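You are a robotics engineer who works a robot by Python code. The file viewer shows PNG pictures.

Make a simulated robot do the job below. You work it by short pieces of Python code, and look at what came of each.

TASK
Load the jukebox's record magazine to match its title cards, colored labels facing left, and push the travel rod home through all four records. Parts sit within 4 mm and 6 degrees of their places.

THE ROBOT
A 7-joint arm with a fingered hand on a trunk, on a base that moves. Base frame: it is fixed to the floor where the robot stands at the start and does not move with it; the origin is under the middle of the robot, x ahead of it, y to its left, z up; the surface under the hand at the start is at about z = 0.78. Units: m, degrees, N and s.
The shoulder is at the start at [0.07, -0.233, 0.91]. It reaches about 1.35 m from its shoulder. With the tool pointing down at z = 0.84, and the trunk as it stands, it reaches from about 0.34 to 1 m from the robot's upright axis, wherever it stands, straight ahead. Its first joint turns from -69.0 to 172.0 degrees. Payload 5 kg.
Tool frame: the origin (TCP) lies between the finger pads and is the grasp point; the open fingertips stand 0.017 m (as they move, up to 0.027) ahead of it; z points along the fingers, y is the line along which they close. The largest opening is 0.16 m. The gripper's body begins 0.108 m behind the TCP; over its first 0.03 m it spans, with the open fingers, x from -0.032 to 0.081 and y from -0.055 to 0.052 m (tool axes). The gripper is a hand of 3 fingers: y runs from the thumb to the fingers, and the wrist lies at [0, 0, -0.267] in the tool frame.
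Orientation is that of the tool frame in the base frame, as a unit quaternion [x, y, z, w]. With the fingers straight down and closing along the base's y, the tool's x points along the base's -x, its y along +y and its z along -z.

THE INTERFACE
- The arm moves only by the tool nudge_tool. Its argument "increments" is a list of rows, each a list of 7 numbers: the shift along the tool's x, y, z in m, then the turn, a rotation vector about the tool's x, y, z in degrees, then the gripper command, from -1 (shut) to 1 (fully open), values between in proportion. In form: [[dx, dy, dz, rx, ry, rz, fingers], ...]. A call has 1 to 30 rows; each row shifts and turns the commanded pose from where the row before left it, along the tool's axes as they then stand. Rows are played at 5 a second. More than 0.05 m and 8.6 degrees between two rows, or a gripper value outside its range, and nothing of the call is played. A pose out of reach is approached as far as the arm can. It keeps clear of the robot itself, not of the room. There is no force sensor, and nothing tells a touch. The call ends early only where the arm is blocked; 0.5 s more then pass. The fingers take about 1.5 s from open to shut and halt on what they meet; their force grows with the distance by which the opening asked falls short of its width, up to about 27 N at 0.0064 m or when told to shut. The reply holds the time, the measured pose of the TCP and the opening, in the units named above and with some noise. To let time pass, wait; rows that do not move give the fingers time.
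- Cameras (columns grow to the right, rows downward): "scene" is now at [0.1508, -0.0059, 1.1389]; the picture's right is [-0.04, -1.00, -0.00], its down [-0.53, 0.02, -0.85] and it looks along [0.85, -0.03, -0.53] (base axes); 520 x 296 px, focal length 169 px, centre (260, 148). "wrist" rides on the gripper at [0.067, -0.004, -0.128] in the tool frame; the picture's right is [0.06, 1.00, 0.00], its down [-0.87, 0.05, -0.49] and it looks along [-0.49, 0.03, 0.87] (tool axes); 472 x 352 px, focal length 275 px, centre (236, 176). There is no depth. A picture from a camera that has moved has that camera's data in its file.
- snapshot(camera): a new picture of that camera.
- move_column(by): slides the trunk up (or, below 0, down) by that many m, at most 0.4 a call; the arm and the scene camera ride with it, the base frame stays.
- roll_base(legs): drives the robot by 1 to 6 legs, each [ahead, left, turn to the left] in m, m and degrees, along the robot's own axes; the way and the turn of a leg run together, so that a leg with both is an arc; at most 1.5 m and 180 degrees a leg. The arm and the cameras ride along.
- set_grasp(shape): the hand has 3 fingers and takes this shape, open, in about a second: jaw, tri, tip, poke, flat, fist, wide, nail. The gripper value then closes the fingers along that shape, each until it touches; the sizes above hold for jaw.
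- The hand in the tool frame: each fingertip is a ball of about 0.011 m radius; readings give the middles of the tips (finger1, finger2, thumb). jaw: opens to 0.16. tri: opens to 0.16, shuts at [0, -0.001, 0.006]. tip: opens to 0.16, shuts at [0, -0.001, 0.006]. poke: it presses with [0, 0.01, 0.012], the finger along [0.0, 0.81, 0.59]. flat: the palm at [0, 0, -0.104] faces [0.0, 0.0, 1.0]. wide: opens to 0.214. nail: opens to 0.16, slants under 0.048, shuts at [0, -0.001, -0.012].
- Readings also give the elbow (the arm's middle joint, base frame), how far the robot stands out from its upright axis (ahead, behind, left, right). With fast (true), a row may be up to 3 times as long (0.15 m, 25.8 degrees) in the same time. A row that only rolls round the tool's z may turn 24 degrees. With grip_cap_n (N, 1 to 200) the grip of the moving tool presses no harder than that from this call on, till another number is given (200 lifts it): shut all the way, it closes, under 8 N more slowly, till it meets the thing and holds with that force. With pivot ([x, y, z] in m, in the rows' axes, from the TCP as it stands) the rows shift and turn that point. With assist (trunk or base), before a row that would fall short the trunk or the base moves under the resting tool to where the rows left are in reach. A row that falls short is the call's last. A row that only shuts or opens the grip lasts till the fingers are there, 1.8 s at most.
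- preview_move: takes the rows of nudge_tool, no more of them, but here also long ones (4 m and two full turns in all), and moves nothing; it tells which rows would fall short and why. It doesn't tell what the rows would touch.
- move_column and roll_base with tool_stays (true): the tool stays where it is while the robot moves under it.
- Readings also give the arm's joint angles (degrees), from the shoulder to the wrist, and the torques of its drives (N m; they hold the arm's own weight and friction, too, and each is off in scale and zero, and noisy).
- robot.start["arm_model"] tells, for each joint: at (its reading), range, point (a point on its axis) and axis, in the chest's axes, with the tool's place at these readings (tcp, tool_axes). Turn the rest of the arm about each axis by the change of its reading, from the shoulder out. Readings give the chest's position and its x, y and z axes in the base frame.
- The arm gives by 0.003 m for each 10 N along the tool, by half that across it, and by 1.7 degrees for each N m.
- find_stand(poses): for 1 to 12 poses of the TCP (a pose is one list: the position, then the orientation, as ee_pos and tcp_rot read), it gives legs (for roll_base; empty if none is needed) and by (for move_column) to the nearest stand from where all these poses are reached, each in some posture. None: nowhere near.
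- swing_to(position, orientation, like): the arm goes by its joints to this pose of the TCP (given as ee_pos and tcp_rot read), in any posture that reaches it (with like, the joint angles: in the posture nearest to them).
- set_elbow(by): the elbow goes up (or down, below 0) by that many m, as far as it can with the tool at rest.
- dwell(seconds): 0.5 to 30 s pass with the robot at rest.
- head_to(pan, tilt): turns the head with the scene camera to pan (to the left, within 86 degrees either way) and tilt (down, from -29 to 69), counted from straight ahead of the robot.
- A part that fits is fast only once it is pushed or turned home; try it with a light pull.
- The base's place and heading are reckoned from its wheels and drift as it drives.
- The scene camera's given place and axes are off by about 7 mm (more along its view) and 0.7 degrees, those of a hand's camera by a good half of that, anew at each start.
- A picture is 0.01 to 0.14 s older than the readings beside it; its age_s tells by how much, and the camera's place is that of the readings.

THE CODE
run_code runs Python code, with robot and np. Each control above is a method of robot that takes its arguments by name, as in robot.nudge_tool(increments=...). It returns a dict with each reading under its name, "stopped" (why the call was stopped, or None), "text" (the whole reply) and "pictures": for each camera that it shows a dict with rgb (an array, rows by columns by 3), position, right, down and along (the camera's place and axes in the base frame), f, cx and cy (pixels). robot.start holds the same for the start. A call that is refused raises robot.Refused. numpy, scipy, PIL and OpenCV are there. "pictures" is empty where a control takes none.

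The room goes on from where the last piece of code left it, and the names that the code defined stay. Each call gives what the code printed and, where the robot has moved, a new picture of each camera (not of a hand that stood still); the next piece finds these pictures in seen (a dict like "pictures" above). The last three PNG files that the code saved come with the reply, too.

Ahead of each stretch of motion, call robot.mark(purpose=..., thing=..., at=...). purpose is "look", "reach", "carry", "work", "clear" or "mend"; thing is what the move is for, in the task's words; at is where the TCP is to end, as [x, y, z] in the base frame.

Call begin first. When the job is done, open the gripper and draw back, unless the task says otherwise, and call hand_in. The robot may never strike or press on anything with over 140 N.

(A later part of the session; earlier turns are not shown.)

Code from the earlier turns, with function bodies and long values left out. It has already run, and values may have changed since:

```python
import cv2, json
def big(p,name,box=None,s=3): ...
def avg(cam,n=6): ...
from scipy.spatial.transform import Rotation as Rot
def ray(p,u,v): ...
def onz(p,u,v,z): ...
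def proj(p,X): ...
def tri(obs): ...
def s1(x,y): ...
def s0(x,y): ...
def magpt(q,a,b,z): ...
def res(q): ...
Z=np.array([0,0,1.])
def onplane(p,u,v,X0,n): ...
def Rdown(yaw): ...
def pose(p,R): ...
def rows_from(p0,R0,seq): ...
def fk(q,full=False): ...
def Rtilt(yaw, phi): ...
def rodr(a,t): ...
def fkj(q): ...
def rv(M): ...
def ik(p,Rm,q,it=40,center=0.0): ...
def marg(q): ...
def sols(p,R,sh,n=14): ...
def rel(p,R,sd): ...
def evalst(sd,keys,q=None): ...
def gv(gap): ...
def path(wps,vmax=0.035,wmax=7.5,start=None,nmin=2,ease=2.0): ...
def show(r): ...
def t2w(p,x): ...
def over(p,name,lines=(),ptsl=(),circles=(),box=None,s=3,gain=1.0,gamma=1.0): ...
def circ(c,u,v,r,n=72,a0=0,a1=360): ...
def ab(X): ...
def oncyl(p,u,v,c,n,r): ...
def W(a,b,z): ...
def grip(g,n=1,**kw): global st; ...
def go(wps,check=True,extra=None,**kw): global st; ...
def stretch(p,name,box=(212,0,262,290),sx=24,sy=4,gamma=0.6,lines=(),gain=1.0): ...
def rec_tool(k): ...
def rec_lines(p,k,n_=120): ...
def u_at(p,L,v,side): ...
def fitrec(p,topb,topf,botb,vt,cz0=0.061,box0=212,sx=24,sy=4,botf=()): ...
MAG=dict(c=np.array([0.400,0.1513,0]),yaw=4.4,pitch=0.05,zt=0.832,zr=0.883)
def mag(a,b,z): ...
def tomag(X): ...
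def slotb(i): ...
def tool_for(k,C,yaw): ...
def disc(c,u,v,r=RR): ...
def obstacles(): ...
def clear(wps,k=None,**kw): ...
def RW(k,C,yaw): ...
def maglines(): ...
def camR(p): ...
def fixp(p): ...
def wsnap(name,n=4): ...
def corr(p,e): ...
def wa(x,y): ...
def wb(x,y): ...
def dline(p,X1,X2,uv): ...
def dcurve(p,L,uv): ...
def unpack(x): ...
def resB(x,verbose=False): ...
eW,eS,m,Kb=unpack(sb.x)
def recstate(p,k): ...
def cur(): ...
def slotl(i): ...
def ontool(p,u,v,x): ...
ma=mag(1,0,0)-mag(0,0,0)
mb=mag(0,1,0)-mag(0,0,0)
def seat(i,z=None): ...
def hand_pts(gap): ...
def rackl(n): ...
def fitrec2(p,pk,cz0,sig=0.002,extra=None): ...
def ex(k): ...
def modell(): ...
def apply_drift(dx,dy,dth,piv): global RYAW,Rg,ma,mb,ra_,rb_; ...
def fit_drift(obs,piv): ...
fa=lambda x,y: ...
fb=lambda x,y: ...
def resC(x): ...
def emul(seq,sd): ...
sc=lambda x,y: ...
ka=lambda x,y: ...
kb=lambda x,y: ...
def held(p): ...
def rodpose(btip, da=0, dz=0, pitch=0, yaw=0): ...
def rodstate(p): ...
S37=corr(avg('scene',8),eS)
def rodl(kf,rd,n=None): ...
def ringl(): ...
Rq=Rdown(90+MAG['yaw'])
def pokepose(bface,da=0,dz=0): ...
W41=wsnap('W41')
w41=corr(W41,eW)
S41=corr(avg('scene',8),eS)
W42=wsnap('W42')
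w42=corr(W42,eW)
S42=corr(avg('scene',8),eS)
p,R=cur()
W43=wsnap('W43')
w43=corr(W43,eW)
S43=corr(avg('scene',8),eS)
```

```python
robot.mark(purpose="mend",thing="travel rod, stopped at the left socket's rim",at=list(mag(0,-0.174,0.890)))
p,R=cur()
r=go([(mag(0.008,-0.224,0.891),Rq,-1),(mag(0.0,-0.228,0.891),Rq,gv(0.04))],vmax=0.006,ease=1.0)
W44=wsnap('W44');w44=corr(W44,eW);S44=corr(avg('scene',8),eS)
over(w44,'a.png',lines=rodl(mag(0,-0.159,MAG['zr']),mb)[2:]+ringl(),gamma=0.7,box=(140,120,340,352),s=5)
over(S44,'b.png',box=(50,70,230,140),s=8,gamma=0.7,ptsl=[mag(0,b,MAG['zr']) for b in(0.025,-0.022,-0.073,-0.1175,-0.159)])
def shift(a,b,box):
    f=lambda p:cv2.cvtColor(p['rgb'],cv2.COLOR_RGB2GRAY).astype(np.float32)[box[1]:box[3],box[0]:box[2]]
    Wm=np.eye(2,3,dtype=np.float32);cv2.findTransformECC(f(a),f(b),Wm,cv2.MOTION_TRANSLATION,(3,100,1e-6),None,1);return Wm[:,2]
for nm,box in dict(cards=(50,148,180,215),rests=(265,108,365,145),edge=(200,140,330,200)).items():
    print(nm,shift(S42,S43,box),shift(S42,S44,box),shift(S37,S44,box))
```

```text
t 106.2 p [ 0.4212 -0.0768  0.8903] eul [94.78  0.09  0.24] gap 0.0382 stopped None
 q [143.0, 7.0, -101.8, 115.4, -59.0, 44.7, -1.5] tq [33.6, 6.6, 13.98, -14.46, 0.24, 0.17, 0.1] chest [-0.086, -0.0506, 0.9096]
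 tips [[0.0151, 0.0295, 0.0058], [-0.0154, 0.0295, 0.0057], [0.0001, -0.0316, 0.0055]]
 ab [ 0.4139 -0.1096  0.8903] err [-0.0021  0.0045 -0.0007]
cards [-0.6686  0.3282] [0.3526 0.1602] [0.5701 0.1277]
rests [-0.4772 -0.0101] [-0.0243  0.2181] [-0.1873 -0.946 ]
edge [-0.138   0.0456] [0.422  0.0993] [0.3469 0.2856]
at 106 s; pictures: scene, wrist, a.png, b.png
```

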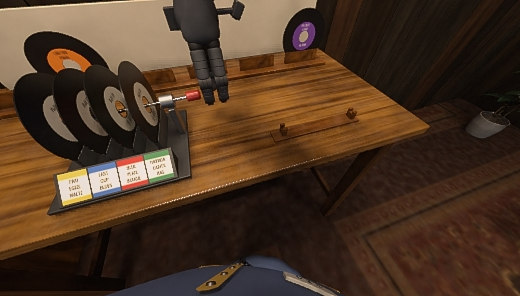

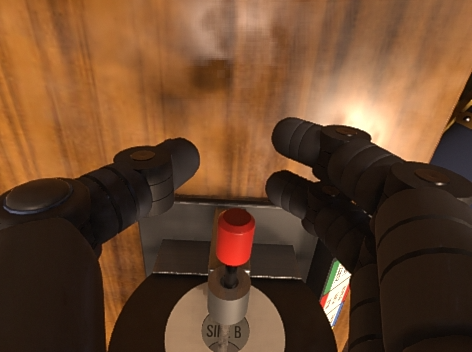

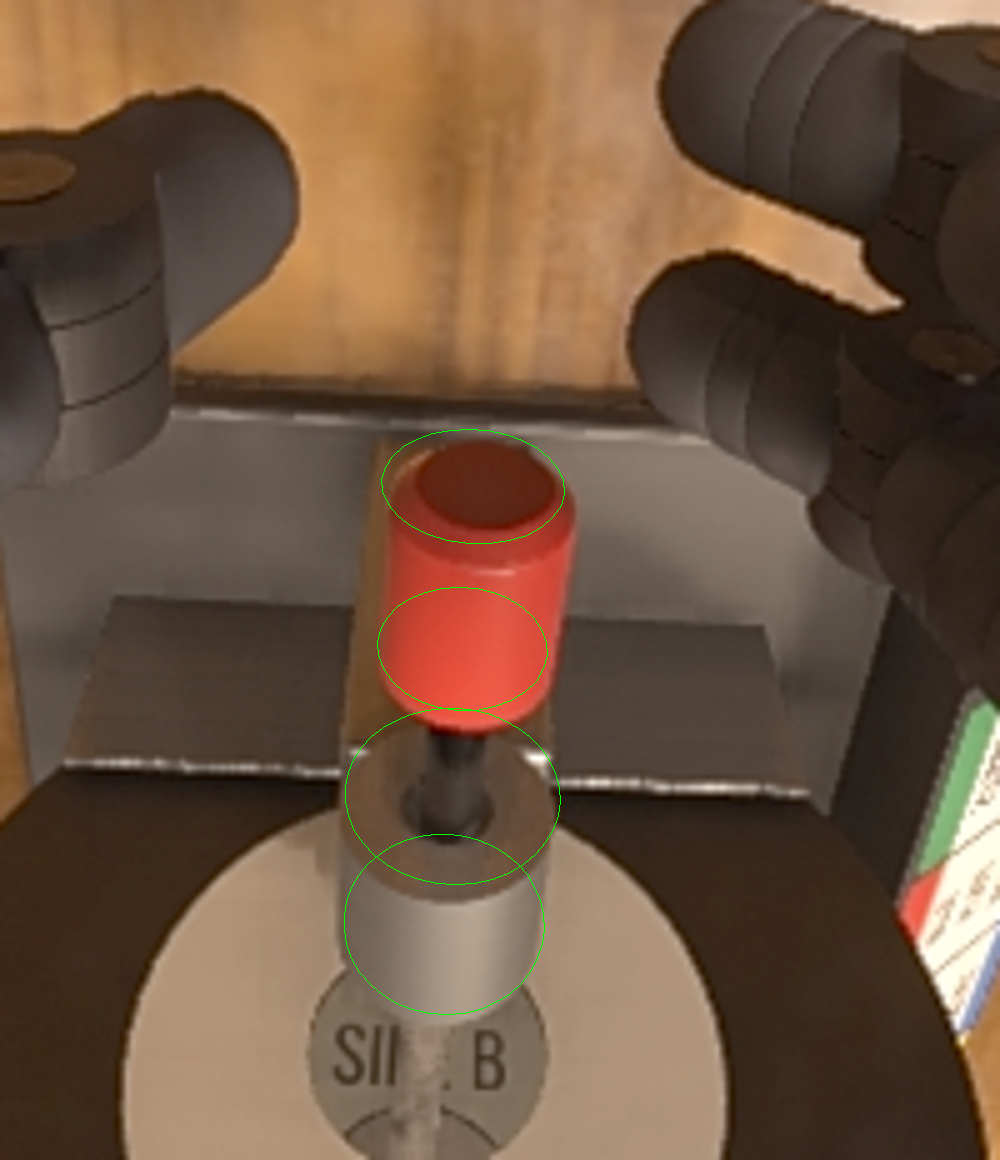

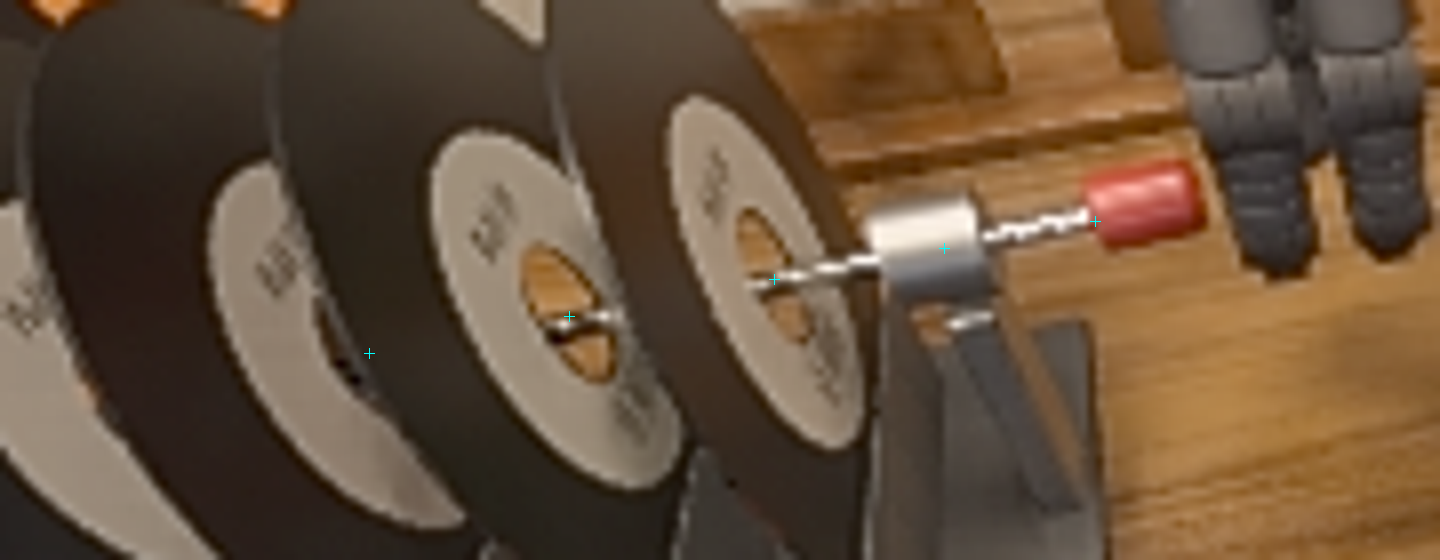

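```python
kk=lambda x,y:(140+x/5,120+y/5)
ringc=onplane(w44,*kk(447,808),mag(0,-0.1315,0),mb);print('ring face centre',tomag(ringc))
Xk,e=tri([(w44,*kk(480,506)),(S44,50+1190/8,70+198/8)]);print('knob chamfer centre',tomag(Xk),e)
Xr,e=tri([(w44,*kk(447,808)),(S44,50+985/8,70+241/8)]);print('ring face tri',tomag(Xr),e)
r=go([(mag(-0.0012,-0.173,0.8925),Rq,gv(0.036))],vmax=0.016)
W45=wsnap('W45');w45=corr(W45,eW);S45=corr(avg('scene',8),eS)
over(w45,'a.png',lines=ringl(),gamma=0.7,box=(140,90,340,330),s=5,ptsl=[t2w(w45,[x,0,0.005]) for x in(-0.015,0,0.015)])
over(S45,'b.png',box=(50,70,230,140),s=8,gamma=0.7)
```

```text
ring face centre [ 0.0008 -0.1315  0.8881]
knob chamfer centre [-0.0011 -0.1857  0.8883] [array([ 0.5, -1.4]), array([-0.4, -0.2])]
ring face tri [ 0.0006 -0.1282  0.8851] [array([ 0.1, -0.4]), array([-0.1, -0.1])]
t 107.9 p [ 0.4161 -0.0271  0.8928] eul [94.62  0.39 -0.42] gap 0.036 stopped None
 q [142.9, 2.7, -99.1, 113.1, -59.3, 45.5, 1.7] tq [32.18, 8.89, 15.03, -14.16, 0.34, -0.08, 0.21] chest [-0.086, -0.0504, 0.9096]
 tips [[0.0148, 0.029, 0.0062], [-0.0147, 0.0288, 0.006], [0.0007, -0.0297, 0.0054]]
 ab [ 0.4127 -0.0597  0.8928] err [-0.0017 -0.0006  0.0003]
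at 108 s; pictures: scene, wrist, a.png, b.png
```

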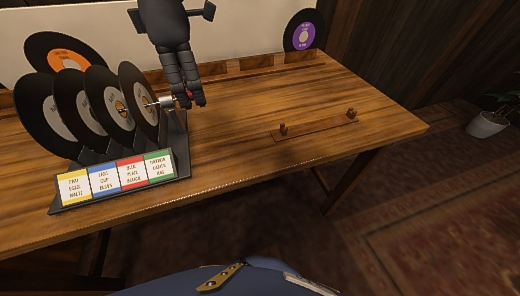

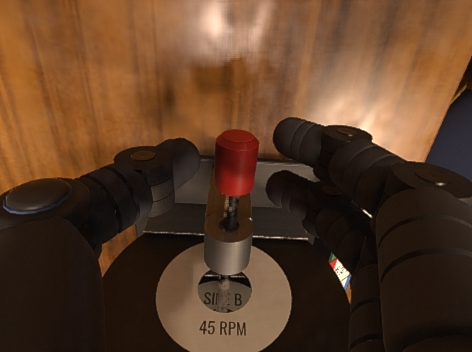

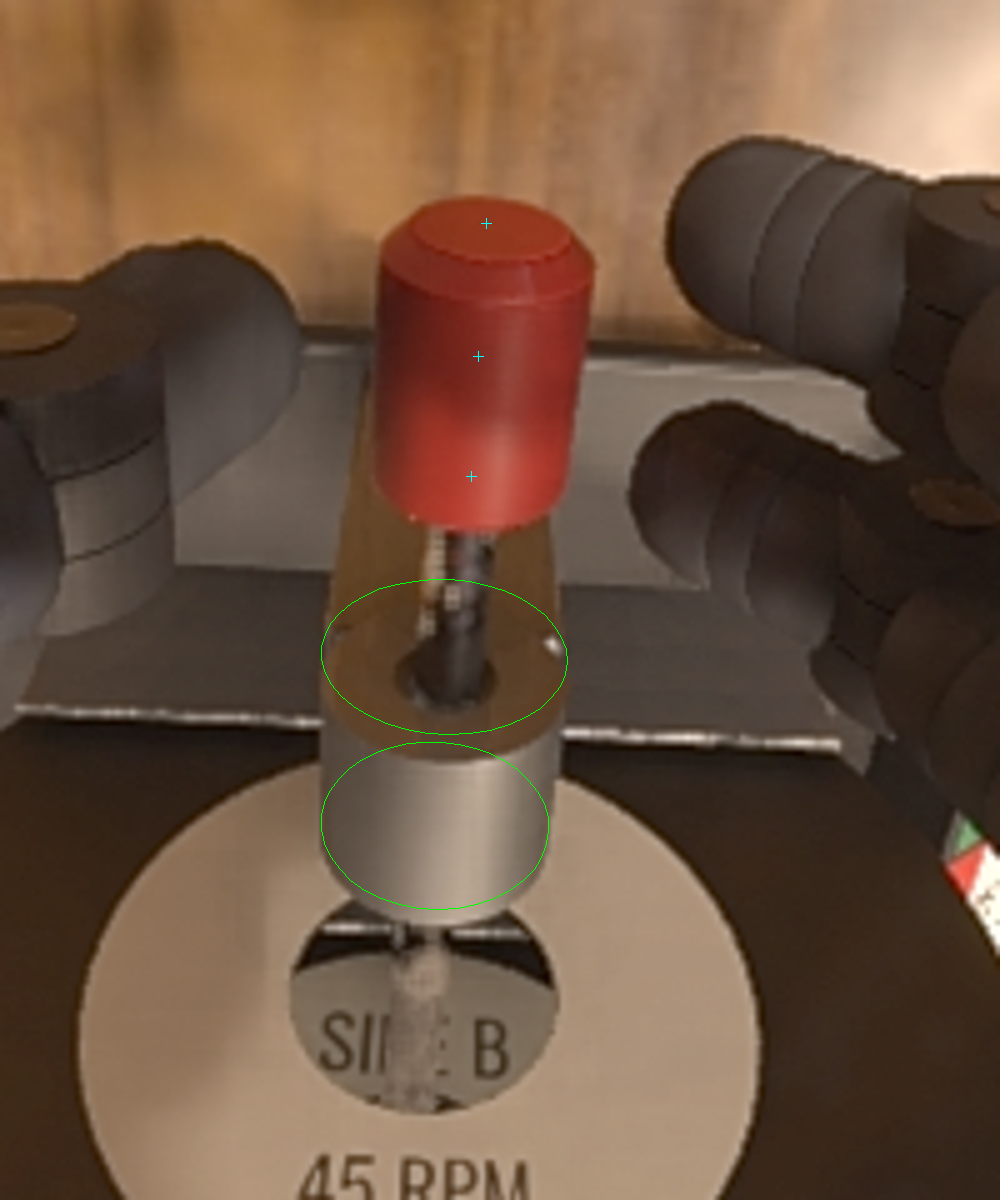

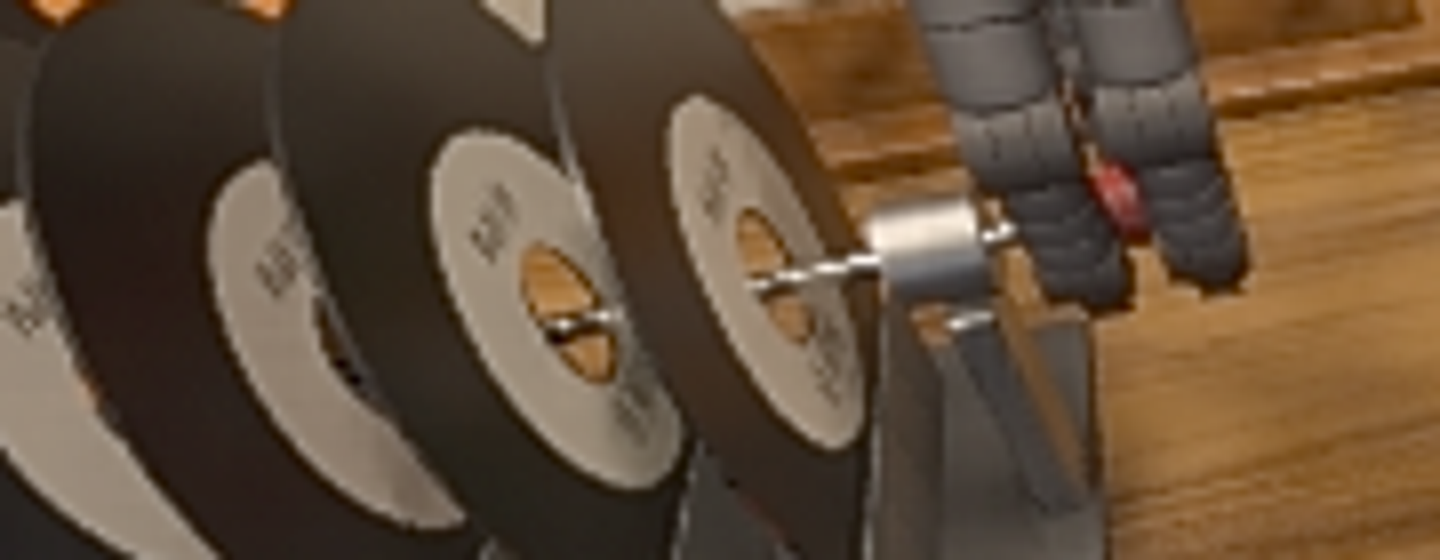

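```python
r=grip(-1,grip_cap_n=12)
W46=wsnap('W46');w46=corr(W46,eW);S46=corr(avg('scene',8),eS)
p,R=cur()
r=go([(p-mb*0.004+ma*0.0018-Z*0.003,Rot.from_rotvec(ma*2.0,degrees=True)*R,-1)],vmax=0.003,wmax=1.0,ease=1.0)
W47=wsnap('W47');w47=corr(W47,eW);S47=corr(avg('scene',8),eS)
print(tomag(w46['p']),tomag(w47['p']))
over(w46,'c.png',lines=ringl(),gamma=0.7,box=(140,90,340,330),s=5)
over(w47,'a.png',lines=ringl()+[[mag(0,-0.19,MAG['zr']),mag(0,0.1,MAG['zr'])]],gamma=0.7,box=(140,90,340,352),s=5)
over(S47,'b.png',box=(50,70,230,140),s=8,gamma=0.7,ptsl=[mag(0,b,MAG['zr']) for b in(0.025,-0.022,-0.073,-0.1175)])
```

```text
t 109.3 p [ 0.4162 -0.0271  0.8923] eul [94.62  0.31 -0.34] gap 0.0183 stopped None
 q [142.8, 2.7, -99.1, 113.2, -59.3, 45.4, 1.7] tq [33.35, 8.51, 15.18, -13.82, 0.2, 0.02, 0.08] chest [-0.0859, -0.0504, 0.9096]
 tips [[0.015, 0.0191, 0.0056], [-0.0153, 0.0186, 0.0063], [-0.0001, -0.02, 0.0041]]
t 110.7 p [ 0.418  -0.0303  0.8892] eul [94.86  0.48  1.68] gap 0.0179 stopped None
 q [141.5, 4.2, -98.9, 113.9, -58.4, 44.4, 2.0] tq [33.9, 7.93, 14.28, -14.16, 0.11, -0.19, 0.15] chest [-0.086, -0.0505, 0.9096]
 tips [[0.015, 0.0191, 0.0056], [-0.0153, 0.0186, 0.0063], [-0.0001, -0.02, 0.0041]]
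 ab [ 0.4143 -0.063   0.8892] err [-0.0014 -0.0003  0.0005]
[-0.0016 -0.1726  0.8917] [-0.0011 -0.178   0.8895]
at 111 s; pictures: scene, wrist, c.png, a.png, b.png
```

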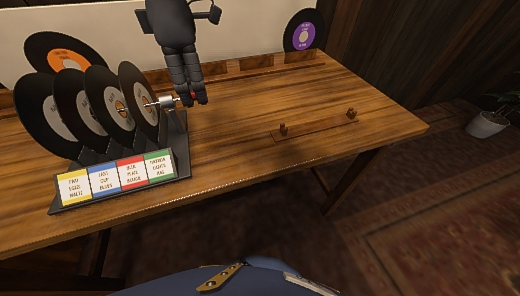

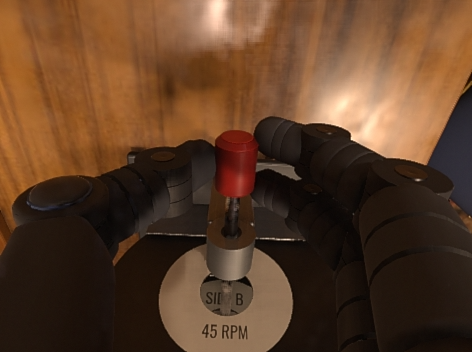

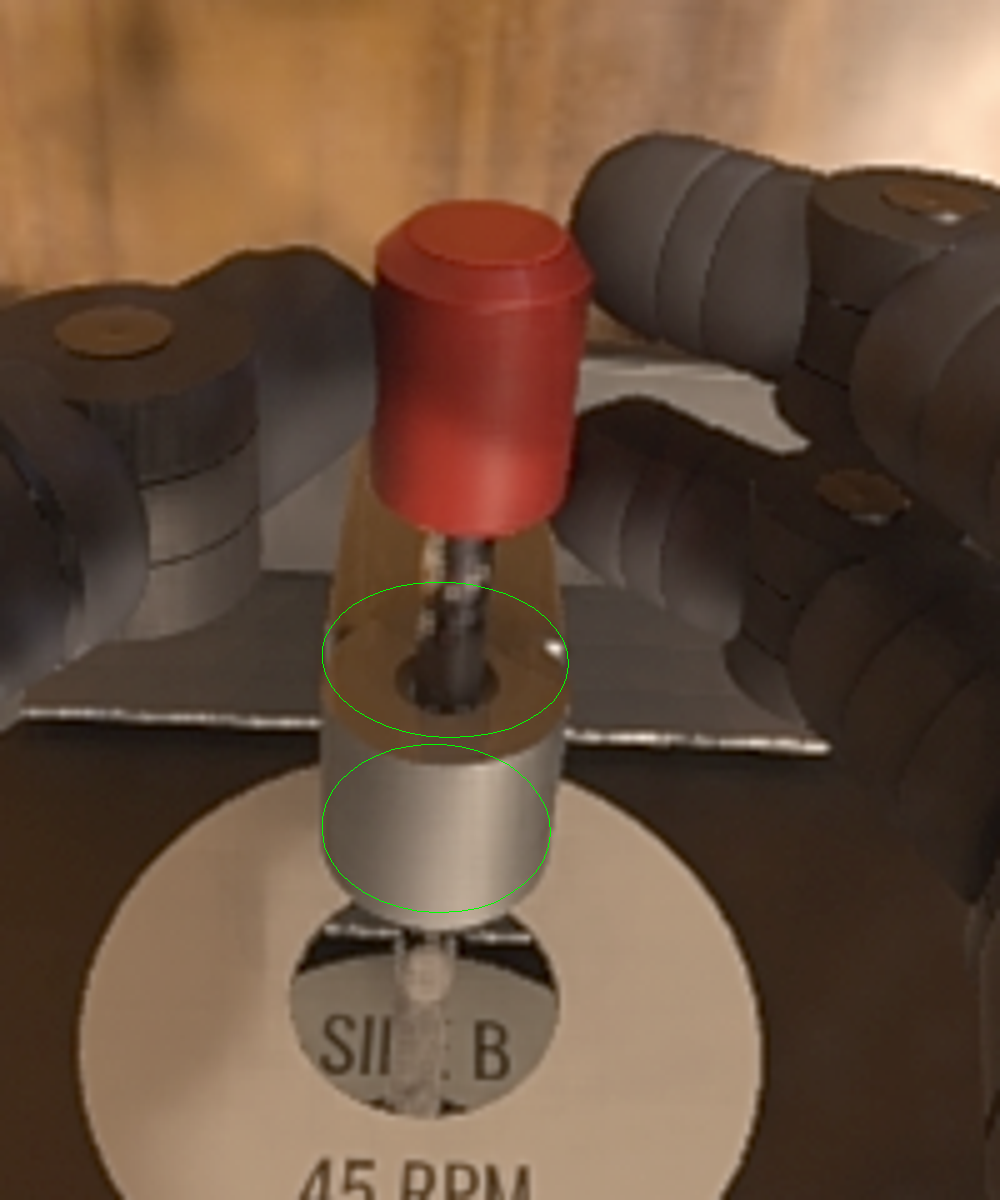

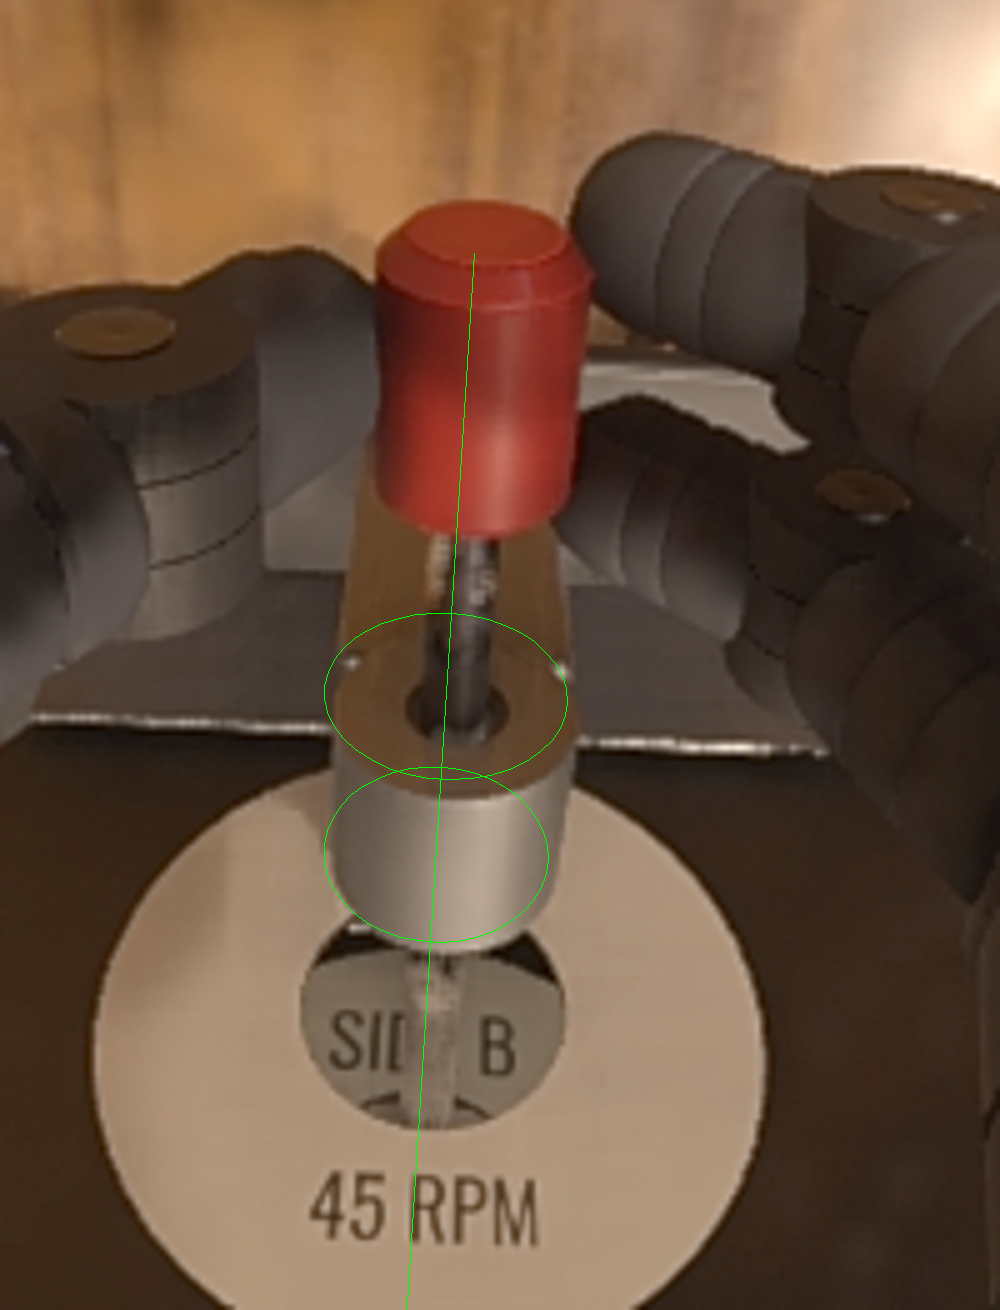

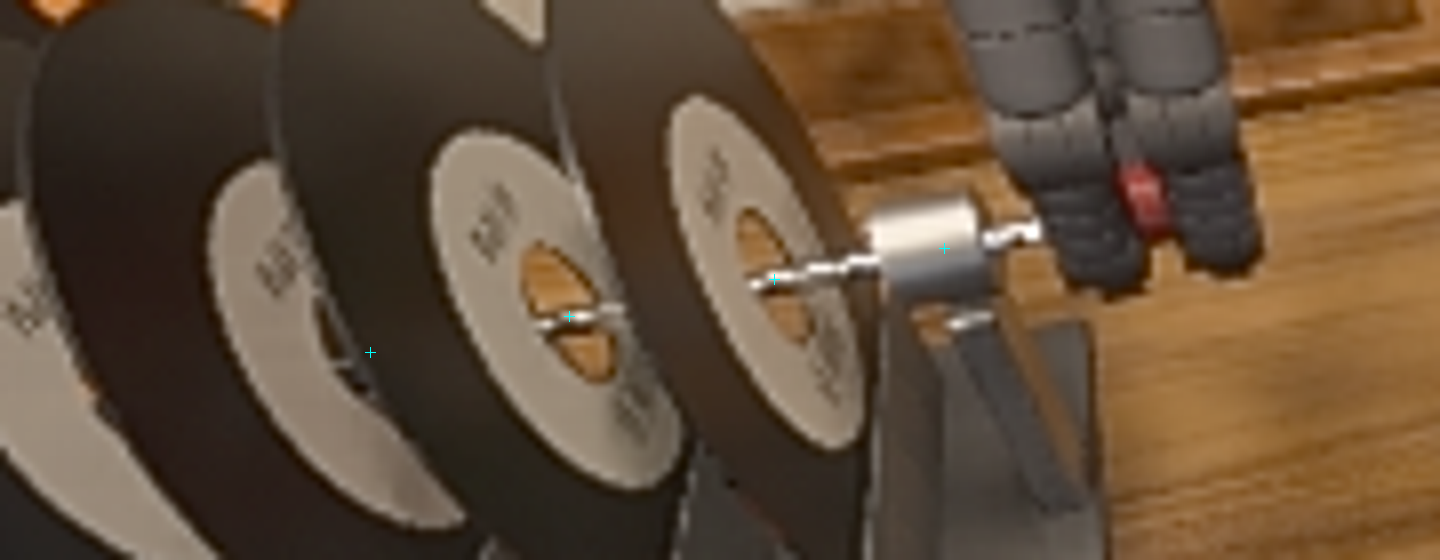

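```python
import inspect
W=corr(wsnap('w48'),eW)
P,R=cur();print(tomag(P),(R*Rq.inv()).as_rotvec(degrees=True))
over(W,'a.png',box=(140,90,340,352),s=4,ptsl=[mag(0,0.1075,MAG['zr'])])
S=corr(avg('scene',8),eS)
over(S,'b.png',box=(50,70,230,140),s=7)
over(W,'c.png',s=2)
```

```text
[-0.0011 -0.178   0.8895] [1.6785 0.4568 0.3178]
at 111 s; pictures: a.png, b.png, c.png
```

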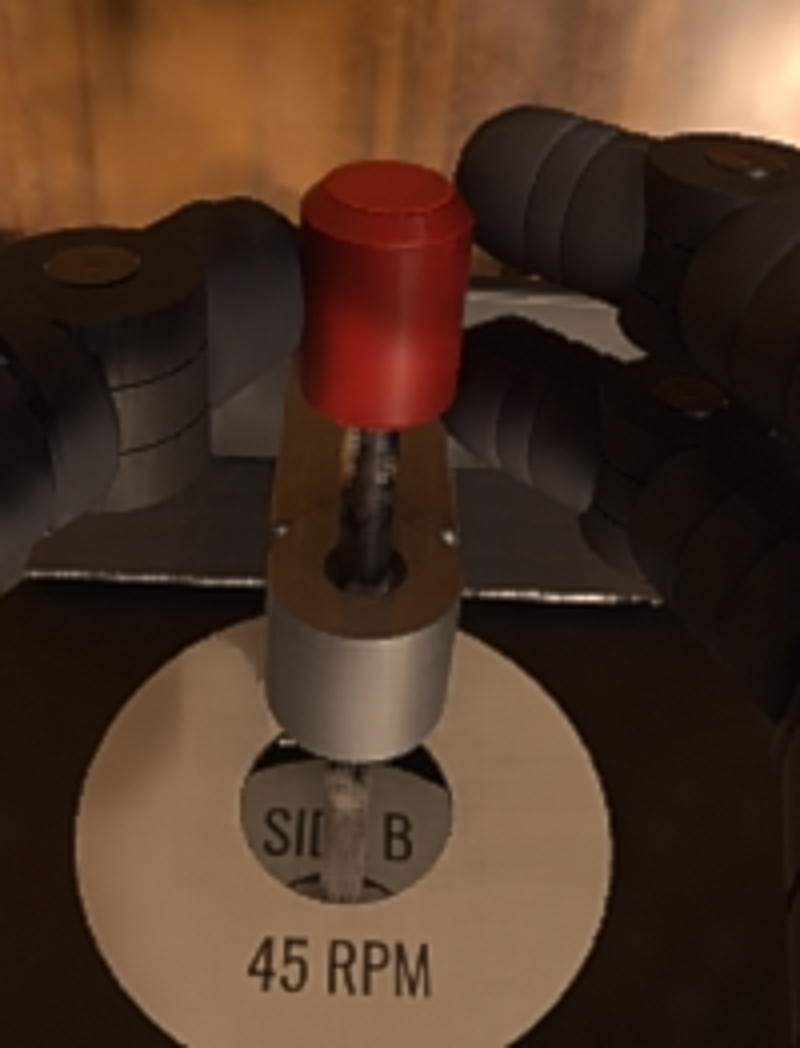

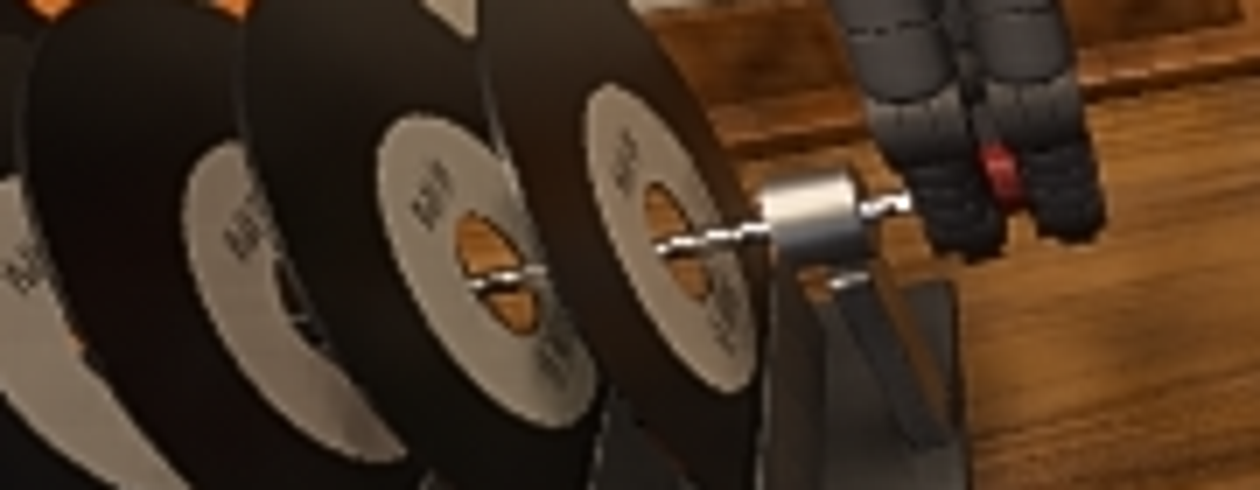

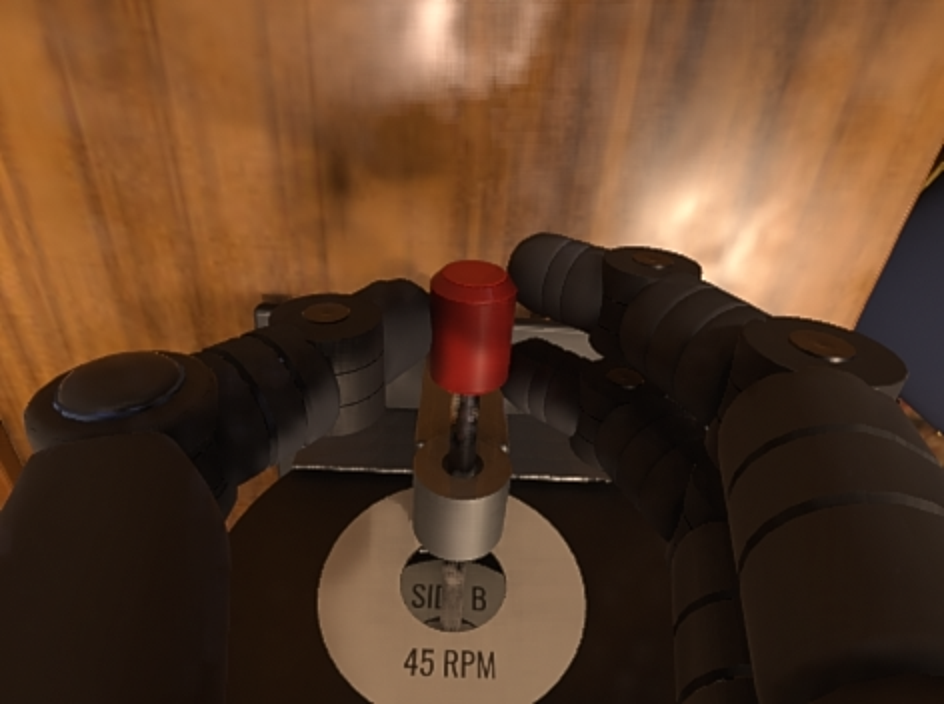

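```python
P,R=cur()
robot.mark(purpose="work",thing="travel rod",at=list(map(float,P+mb*0.021)))
r=go([(P+mb*0.011,R,-1)],vmax=0.003)
P1,R1=cur();print(tomag(P1),(R1*Rq.inv()).as_rotvec(degrees=True))
W=corr(wsnap('w49'),eW)
over(W,'a.png',box=(140,90,340,352),s=4)
S=corr(avg('scene',8),eS)
over(S,'b.png',box=(50,70,230,140),s=7)
```

```text
t 112.4 p [ 0.4165 -0.0203  0.8895] eul [94.78  0.47  1.52] gap 0.0179 stopped None
 q [142.0, 3.3, -98.7, 113.4, -57.8, 44.7, 2.9] tq [33.85, 8.13, 14.16, -15.18, 0.48, -0.07, 0.16] chest [-0.0864, -0.0501, 0.9098]
 tips [[0.015, 0.0191, 0.0056], [-0.0153, 0.0186, 0.0063], [-0.0001, -0.02, 0.0041]]
 ab [ 0.4136 -0.0529  0.8895] err [-0.0009  0.0003  0.    ]
[-0.0006 -0.1674  0.8891] [1.6468 0.476  0.1773]
at 112 s; pictures: scene, wrist, a.png, b.png
```

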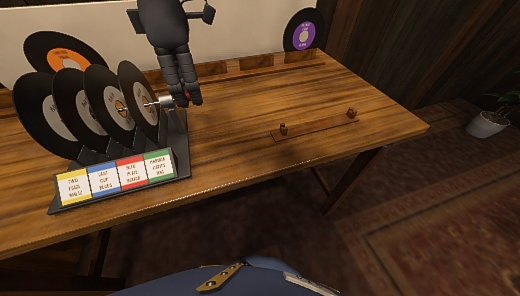

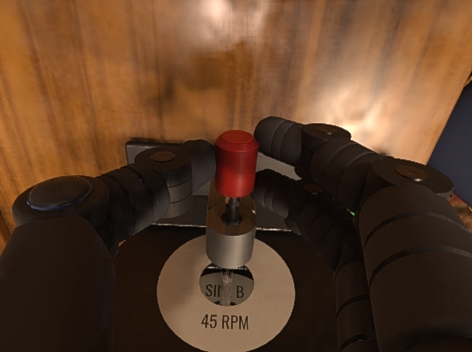

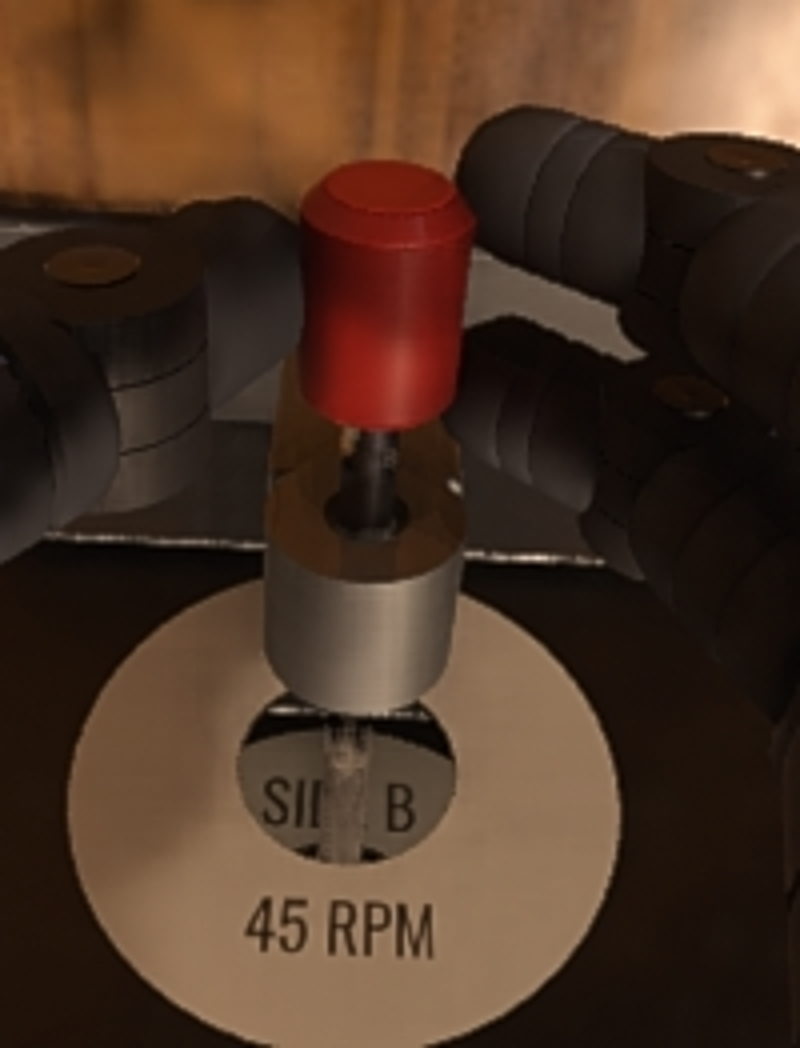

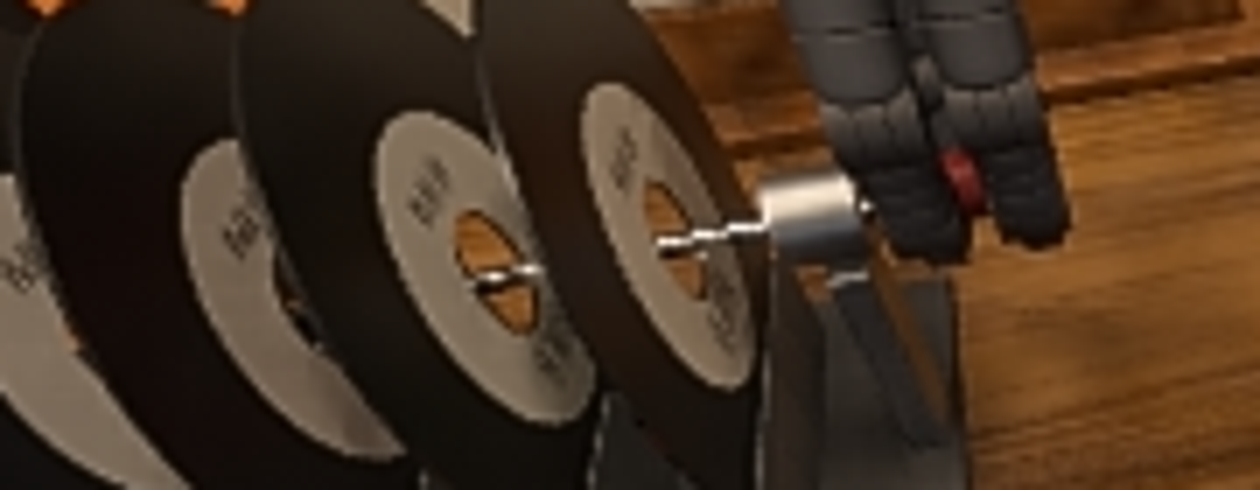

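```python
P,R=cur()
r=go([(P+mb*0.0098,R,-1)],vmax=0.003)
P1,R1=cur();print(tomag(P1),(R1*Rq.inv()).as_rotvec(degrees=True))
W=corr(wsnap('w50'),eW)
over(W,'a.png',box=(140,90,340,352),s=4,lines=ringl())
S=corr(avg('scene',8),eS)
over(S,'b.png',box=(50,70,230,140),s=7)
```

```text
t 113.7 p [ 0.4161 -0.0109  0.8897] eul [94.78  0.48  1.68] gap 0.0179 stopped None
 q [141.9, 2.4, -98.2, 112.9, -57.8, 44.7, 3.5] tq [34.5, 8.79, 15.58, -14.47, 0.23, -0.03, 0.22] chest [-0.0864, -0.05, 0.9098]
 tips [[0.015, 0.0191, 0.0056], [-0.0153, 0.0186, 0.0063], [-0.0001, -0.02, 0.0041]]
 ab [ 0.414  -0.0435  0.8897] err [-0.0011  0.0002  0.0006]
[ 0.0004 -0.1578  0.8888] [1.6207 0.45   0.1591]
at 114 s; pictures: scene, wrist, a.png, b.png
```

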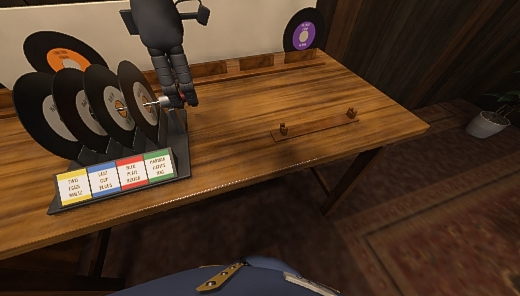

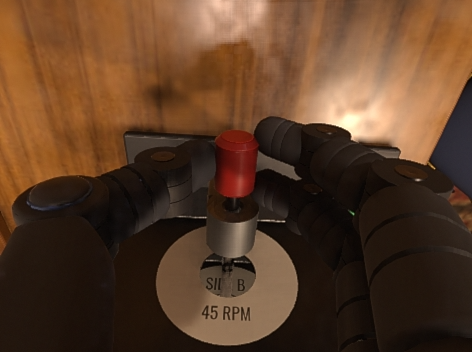

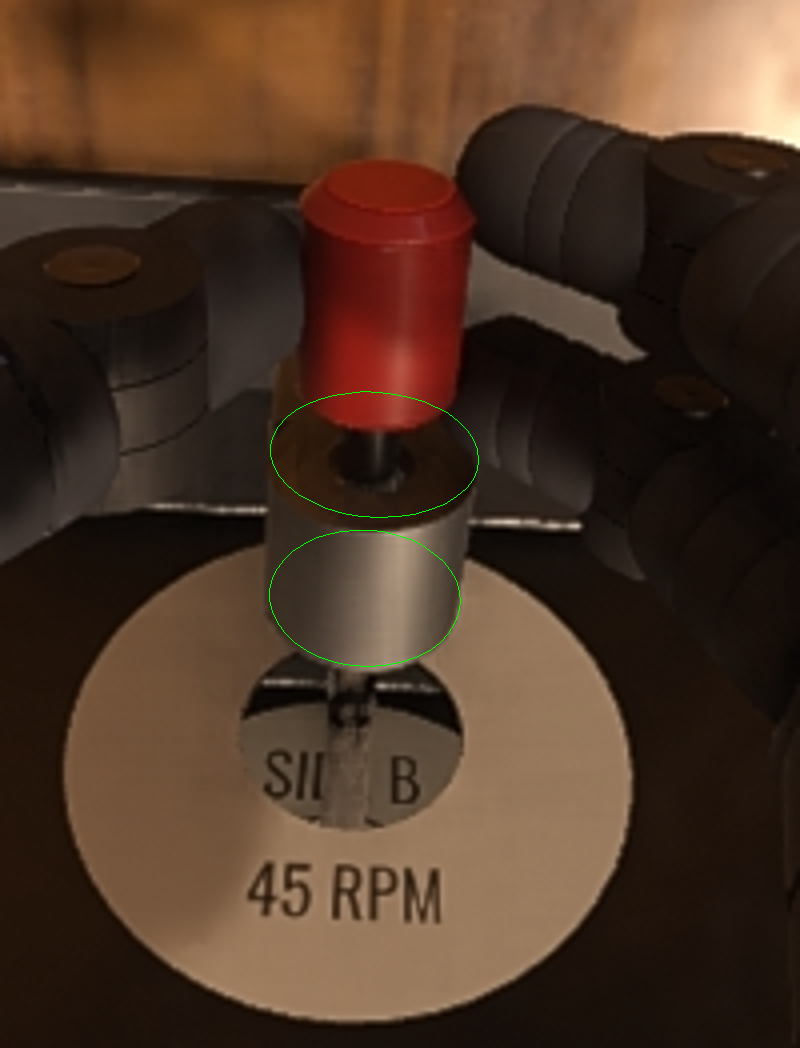

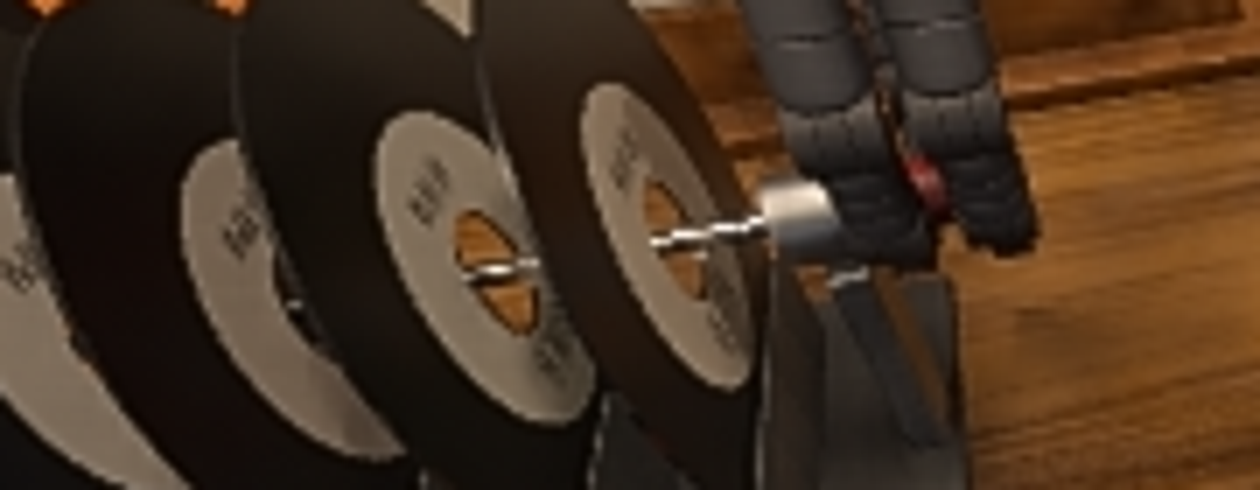

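```python
FB=np.array([-0.015,0.003,0.004])
pp,_,_=pokepose(-0.143-0.007)
print(tomag(pp))
robot.mark(purpose="reach",thing="travel rod",at=list(map(float,pp)))
grip(gv(0.038))
P,R=cur()
r=go([(P-mb*0.02,R,gv(0.038)),(pp,Rq,gv(0.036))],vmax=0.015)
P1,R1=cur();print(tomag(P1),(R1*Rq.inv()).as_rotvec(degrees=True))
W=corr(wsnap('w51'),eW)
over(W,'a.png',box=(140,90,340,352),s=4,lines=ringl()+rodl(mag(0,-0.143,MAG['zr']),mb))
S=corr(avg('scene',8),eS)
over(S,'b.png',box=(50,70,230,140),s=7)
```

```text
[ 0.003  -0.205   0.8891]
t 114.9 p [ 0.4161 -0.0111  0.89  ] eul [94.78  0.48  1.68] gap 0.0378 stopped None
 q [141.9, 2.4, -98.2, 112.9, -57.8, 44.7, 3.5] tq [33.37, 9.18, 14.35, -14.31, 0.45, 0.01, 0.11] chest [-0.0864, -0.05, 0.9099]
 tips [[0.015, 0.0296, 0.0056], [-0.0151, 0.0304, 0.0068], [-0.0004, -0.031, 0.0056]]
t 116.6 p [ 0.4235 -0.0571  0.8898] eul [94.78 -0.23  0.25] gap 0.0371 stopped None
 q [142.4, 5.5, -100.5, 114.6, -59.3, 44.2, -0.2] tq [33.93, 7.35, 13.28, -14.7, 0.24, 0.08, 0.09] chest [-0.0865, -0.0502, 0.9099]
 tips [[0.0144, 0.0274, 0.0062], [-0.0148, 0.0292, 0.0073], [-0.0004, -0.031, 0.0056]]
 ab [ 0.4177 -0.0902  0.8898] err [-0.001   0.001   0.0007]
[ 0.0014 -0.2043  0.8891] [ 0.3198 -0.2076  0.1125]
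at 117 s; pictures: scene, wrist, a.png, b.png
```

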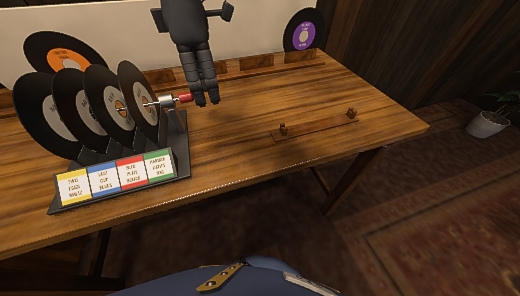

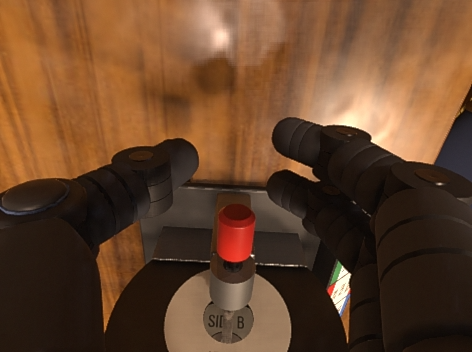

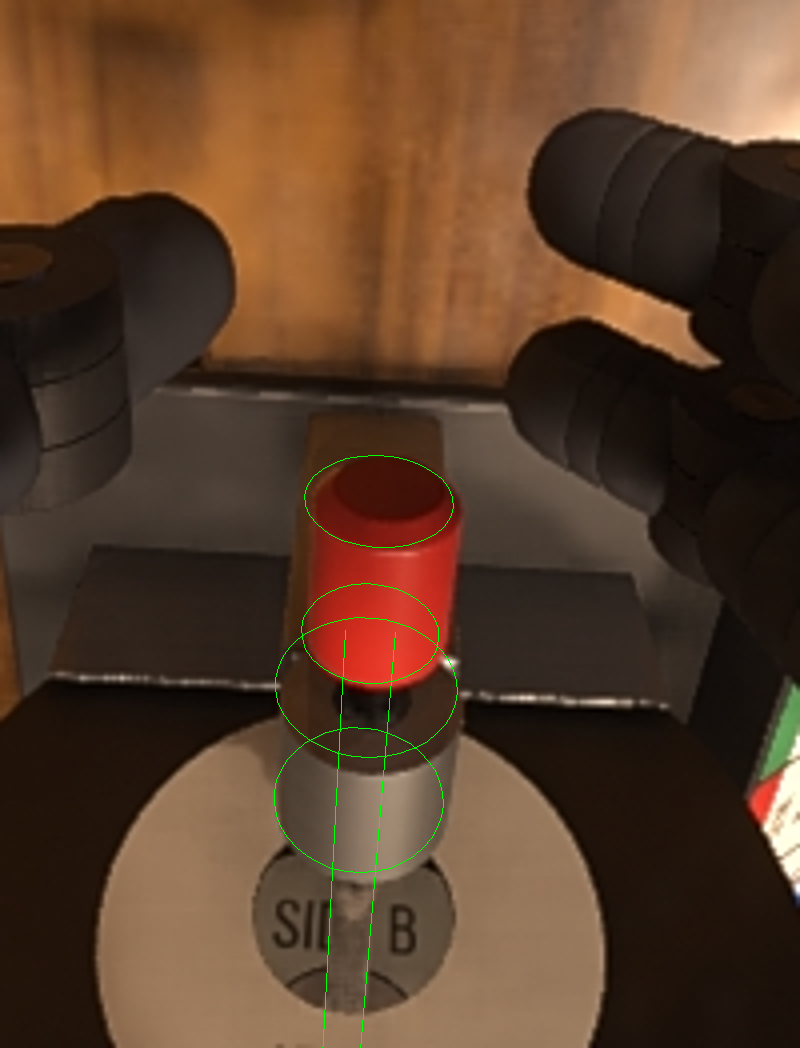

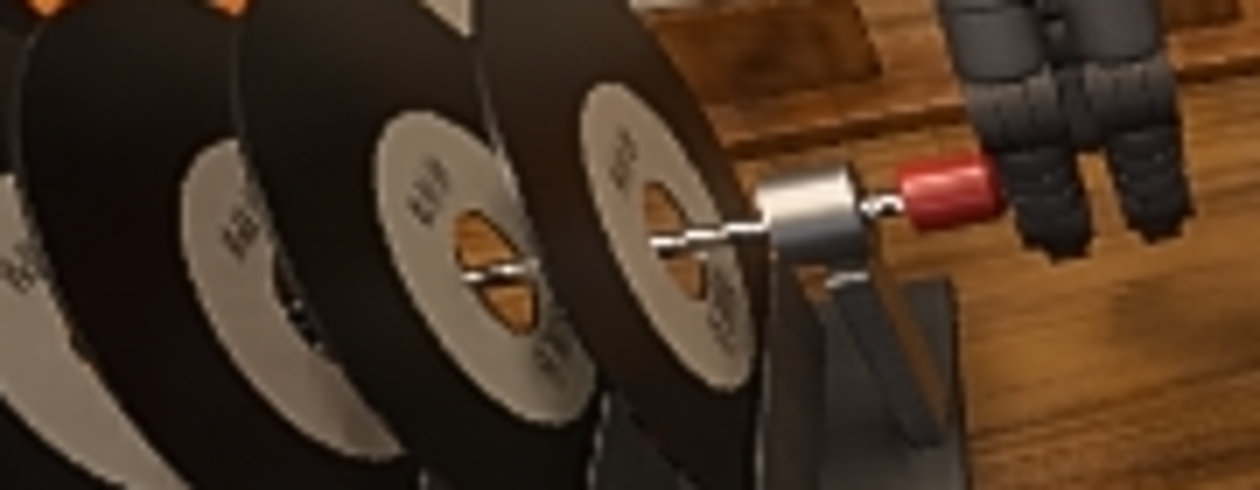

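```python
r=grip(-1)
P,R=cur()
tgt=mag(0.0016,-0.1850,0.8891)
robot.mark(purpose="work",thing="travel rod",at=list(map(float,tgt)))
r=go([(tgt,Rq,-1)],vmax=0.004)
P1,R1=cur();print(tomag(P1),(R1*Rq.inv()).as_rotvec(degrees=True))
W=corr(wsnap('w52'),eW)
over(W,'a.png',box=(140,90,340,352),s=4)
S=corr(avg('scene',8),eS)
over(S,'b.png',box=(50,70,230,140),s=7)
```

```text
t 118.5 p [ 0.4235 -0.057   0.8897] eul [94.78 -0.23  0.25] gap 0.0001 stopped None
 q [142.5, 5.5, -100.5, 114.6, -59.3, 44.2, -0.2] tq [33.97, 7.27, 15.01, -14.05, 0.37, 0.07, -0.02] chest [-0.0865, -0.0502, 0.9098]
 tips [[0.0151, 0.0052, 0.0046], [-0.0149, 0.0041, 0.0057], [-0.0009, -0.0068, 0.0046]]
t 120.3 p [ 0.4213 -0.0373  0.8893] eul [94.78 -0.18 -0.32] gap 0.0001 stopped None
 q [142.8, 3.5, -99.8, 113.7, -59.1, 44.7, 1.1] tq [32.53, 8.23, 15.68, -13.94, 0.99, 0.29, 0.12] chest [-0.0864, -0.0502, 0.9102]
 tips [[0.0151, 0.0052, 0.0046], [-0.0149, 0.0041, 0.0057], [-0.0009, -0.0068, 0.0046]]
 ab [ 0.4171 -0.0702  0.8893] err [-0.0002  0.001   0.0002]
[ 0.0026 -0.1833  0.8889] [-0.1457 -0.1035  0.1423]
at 128 s; pictures: scene, wrist, a.png, b.png
```

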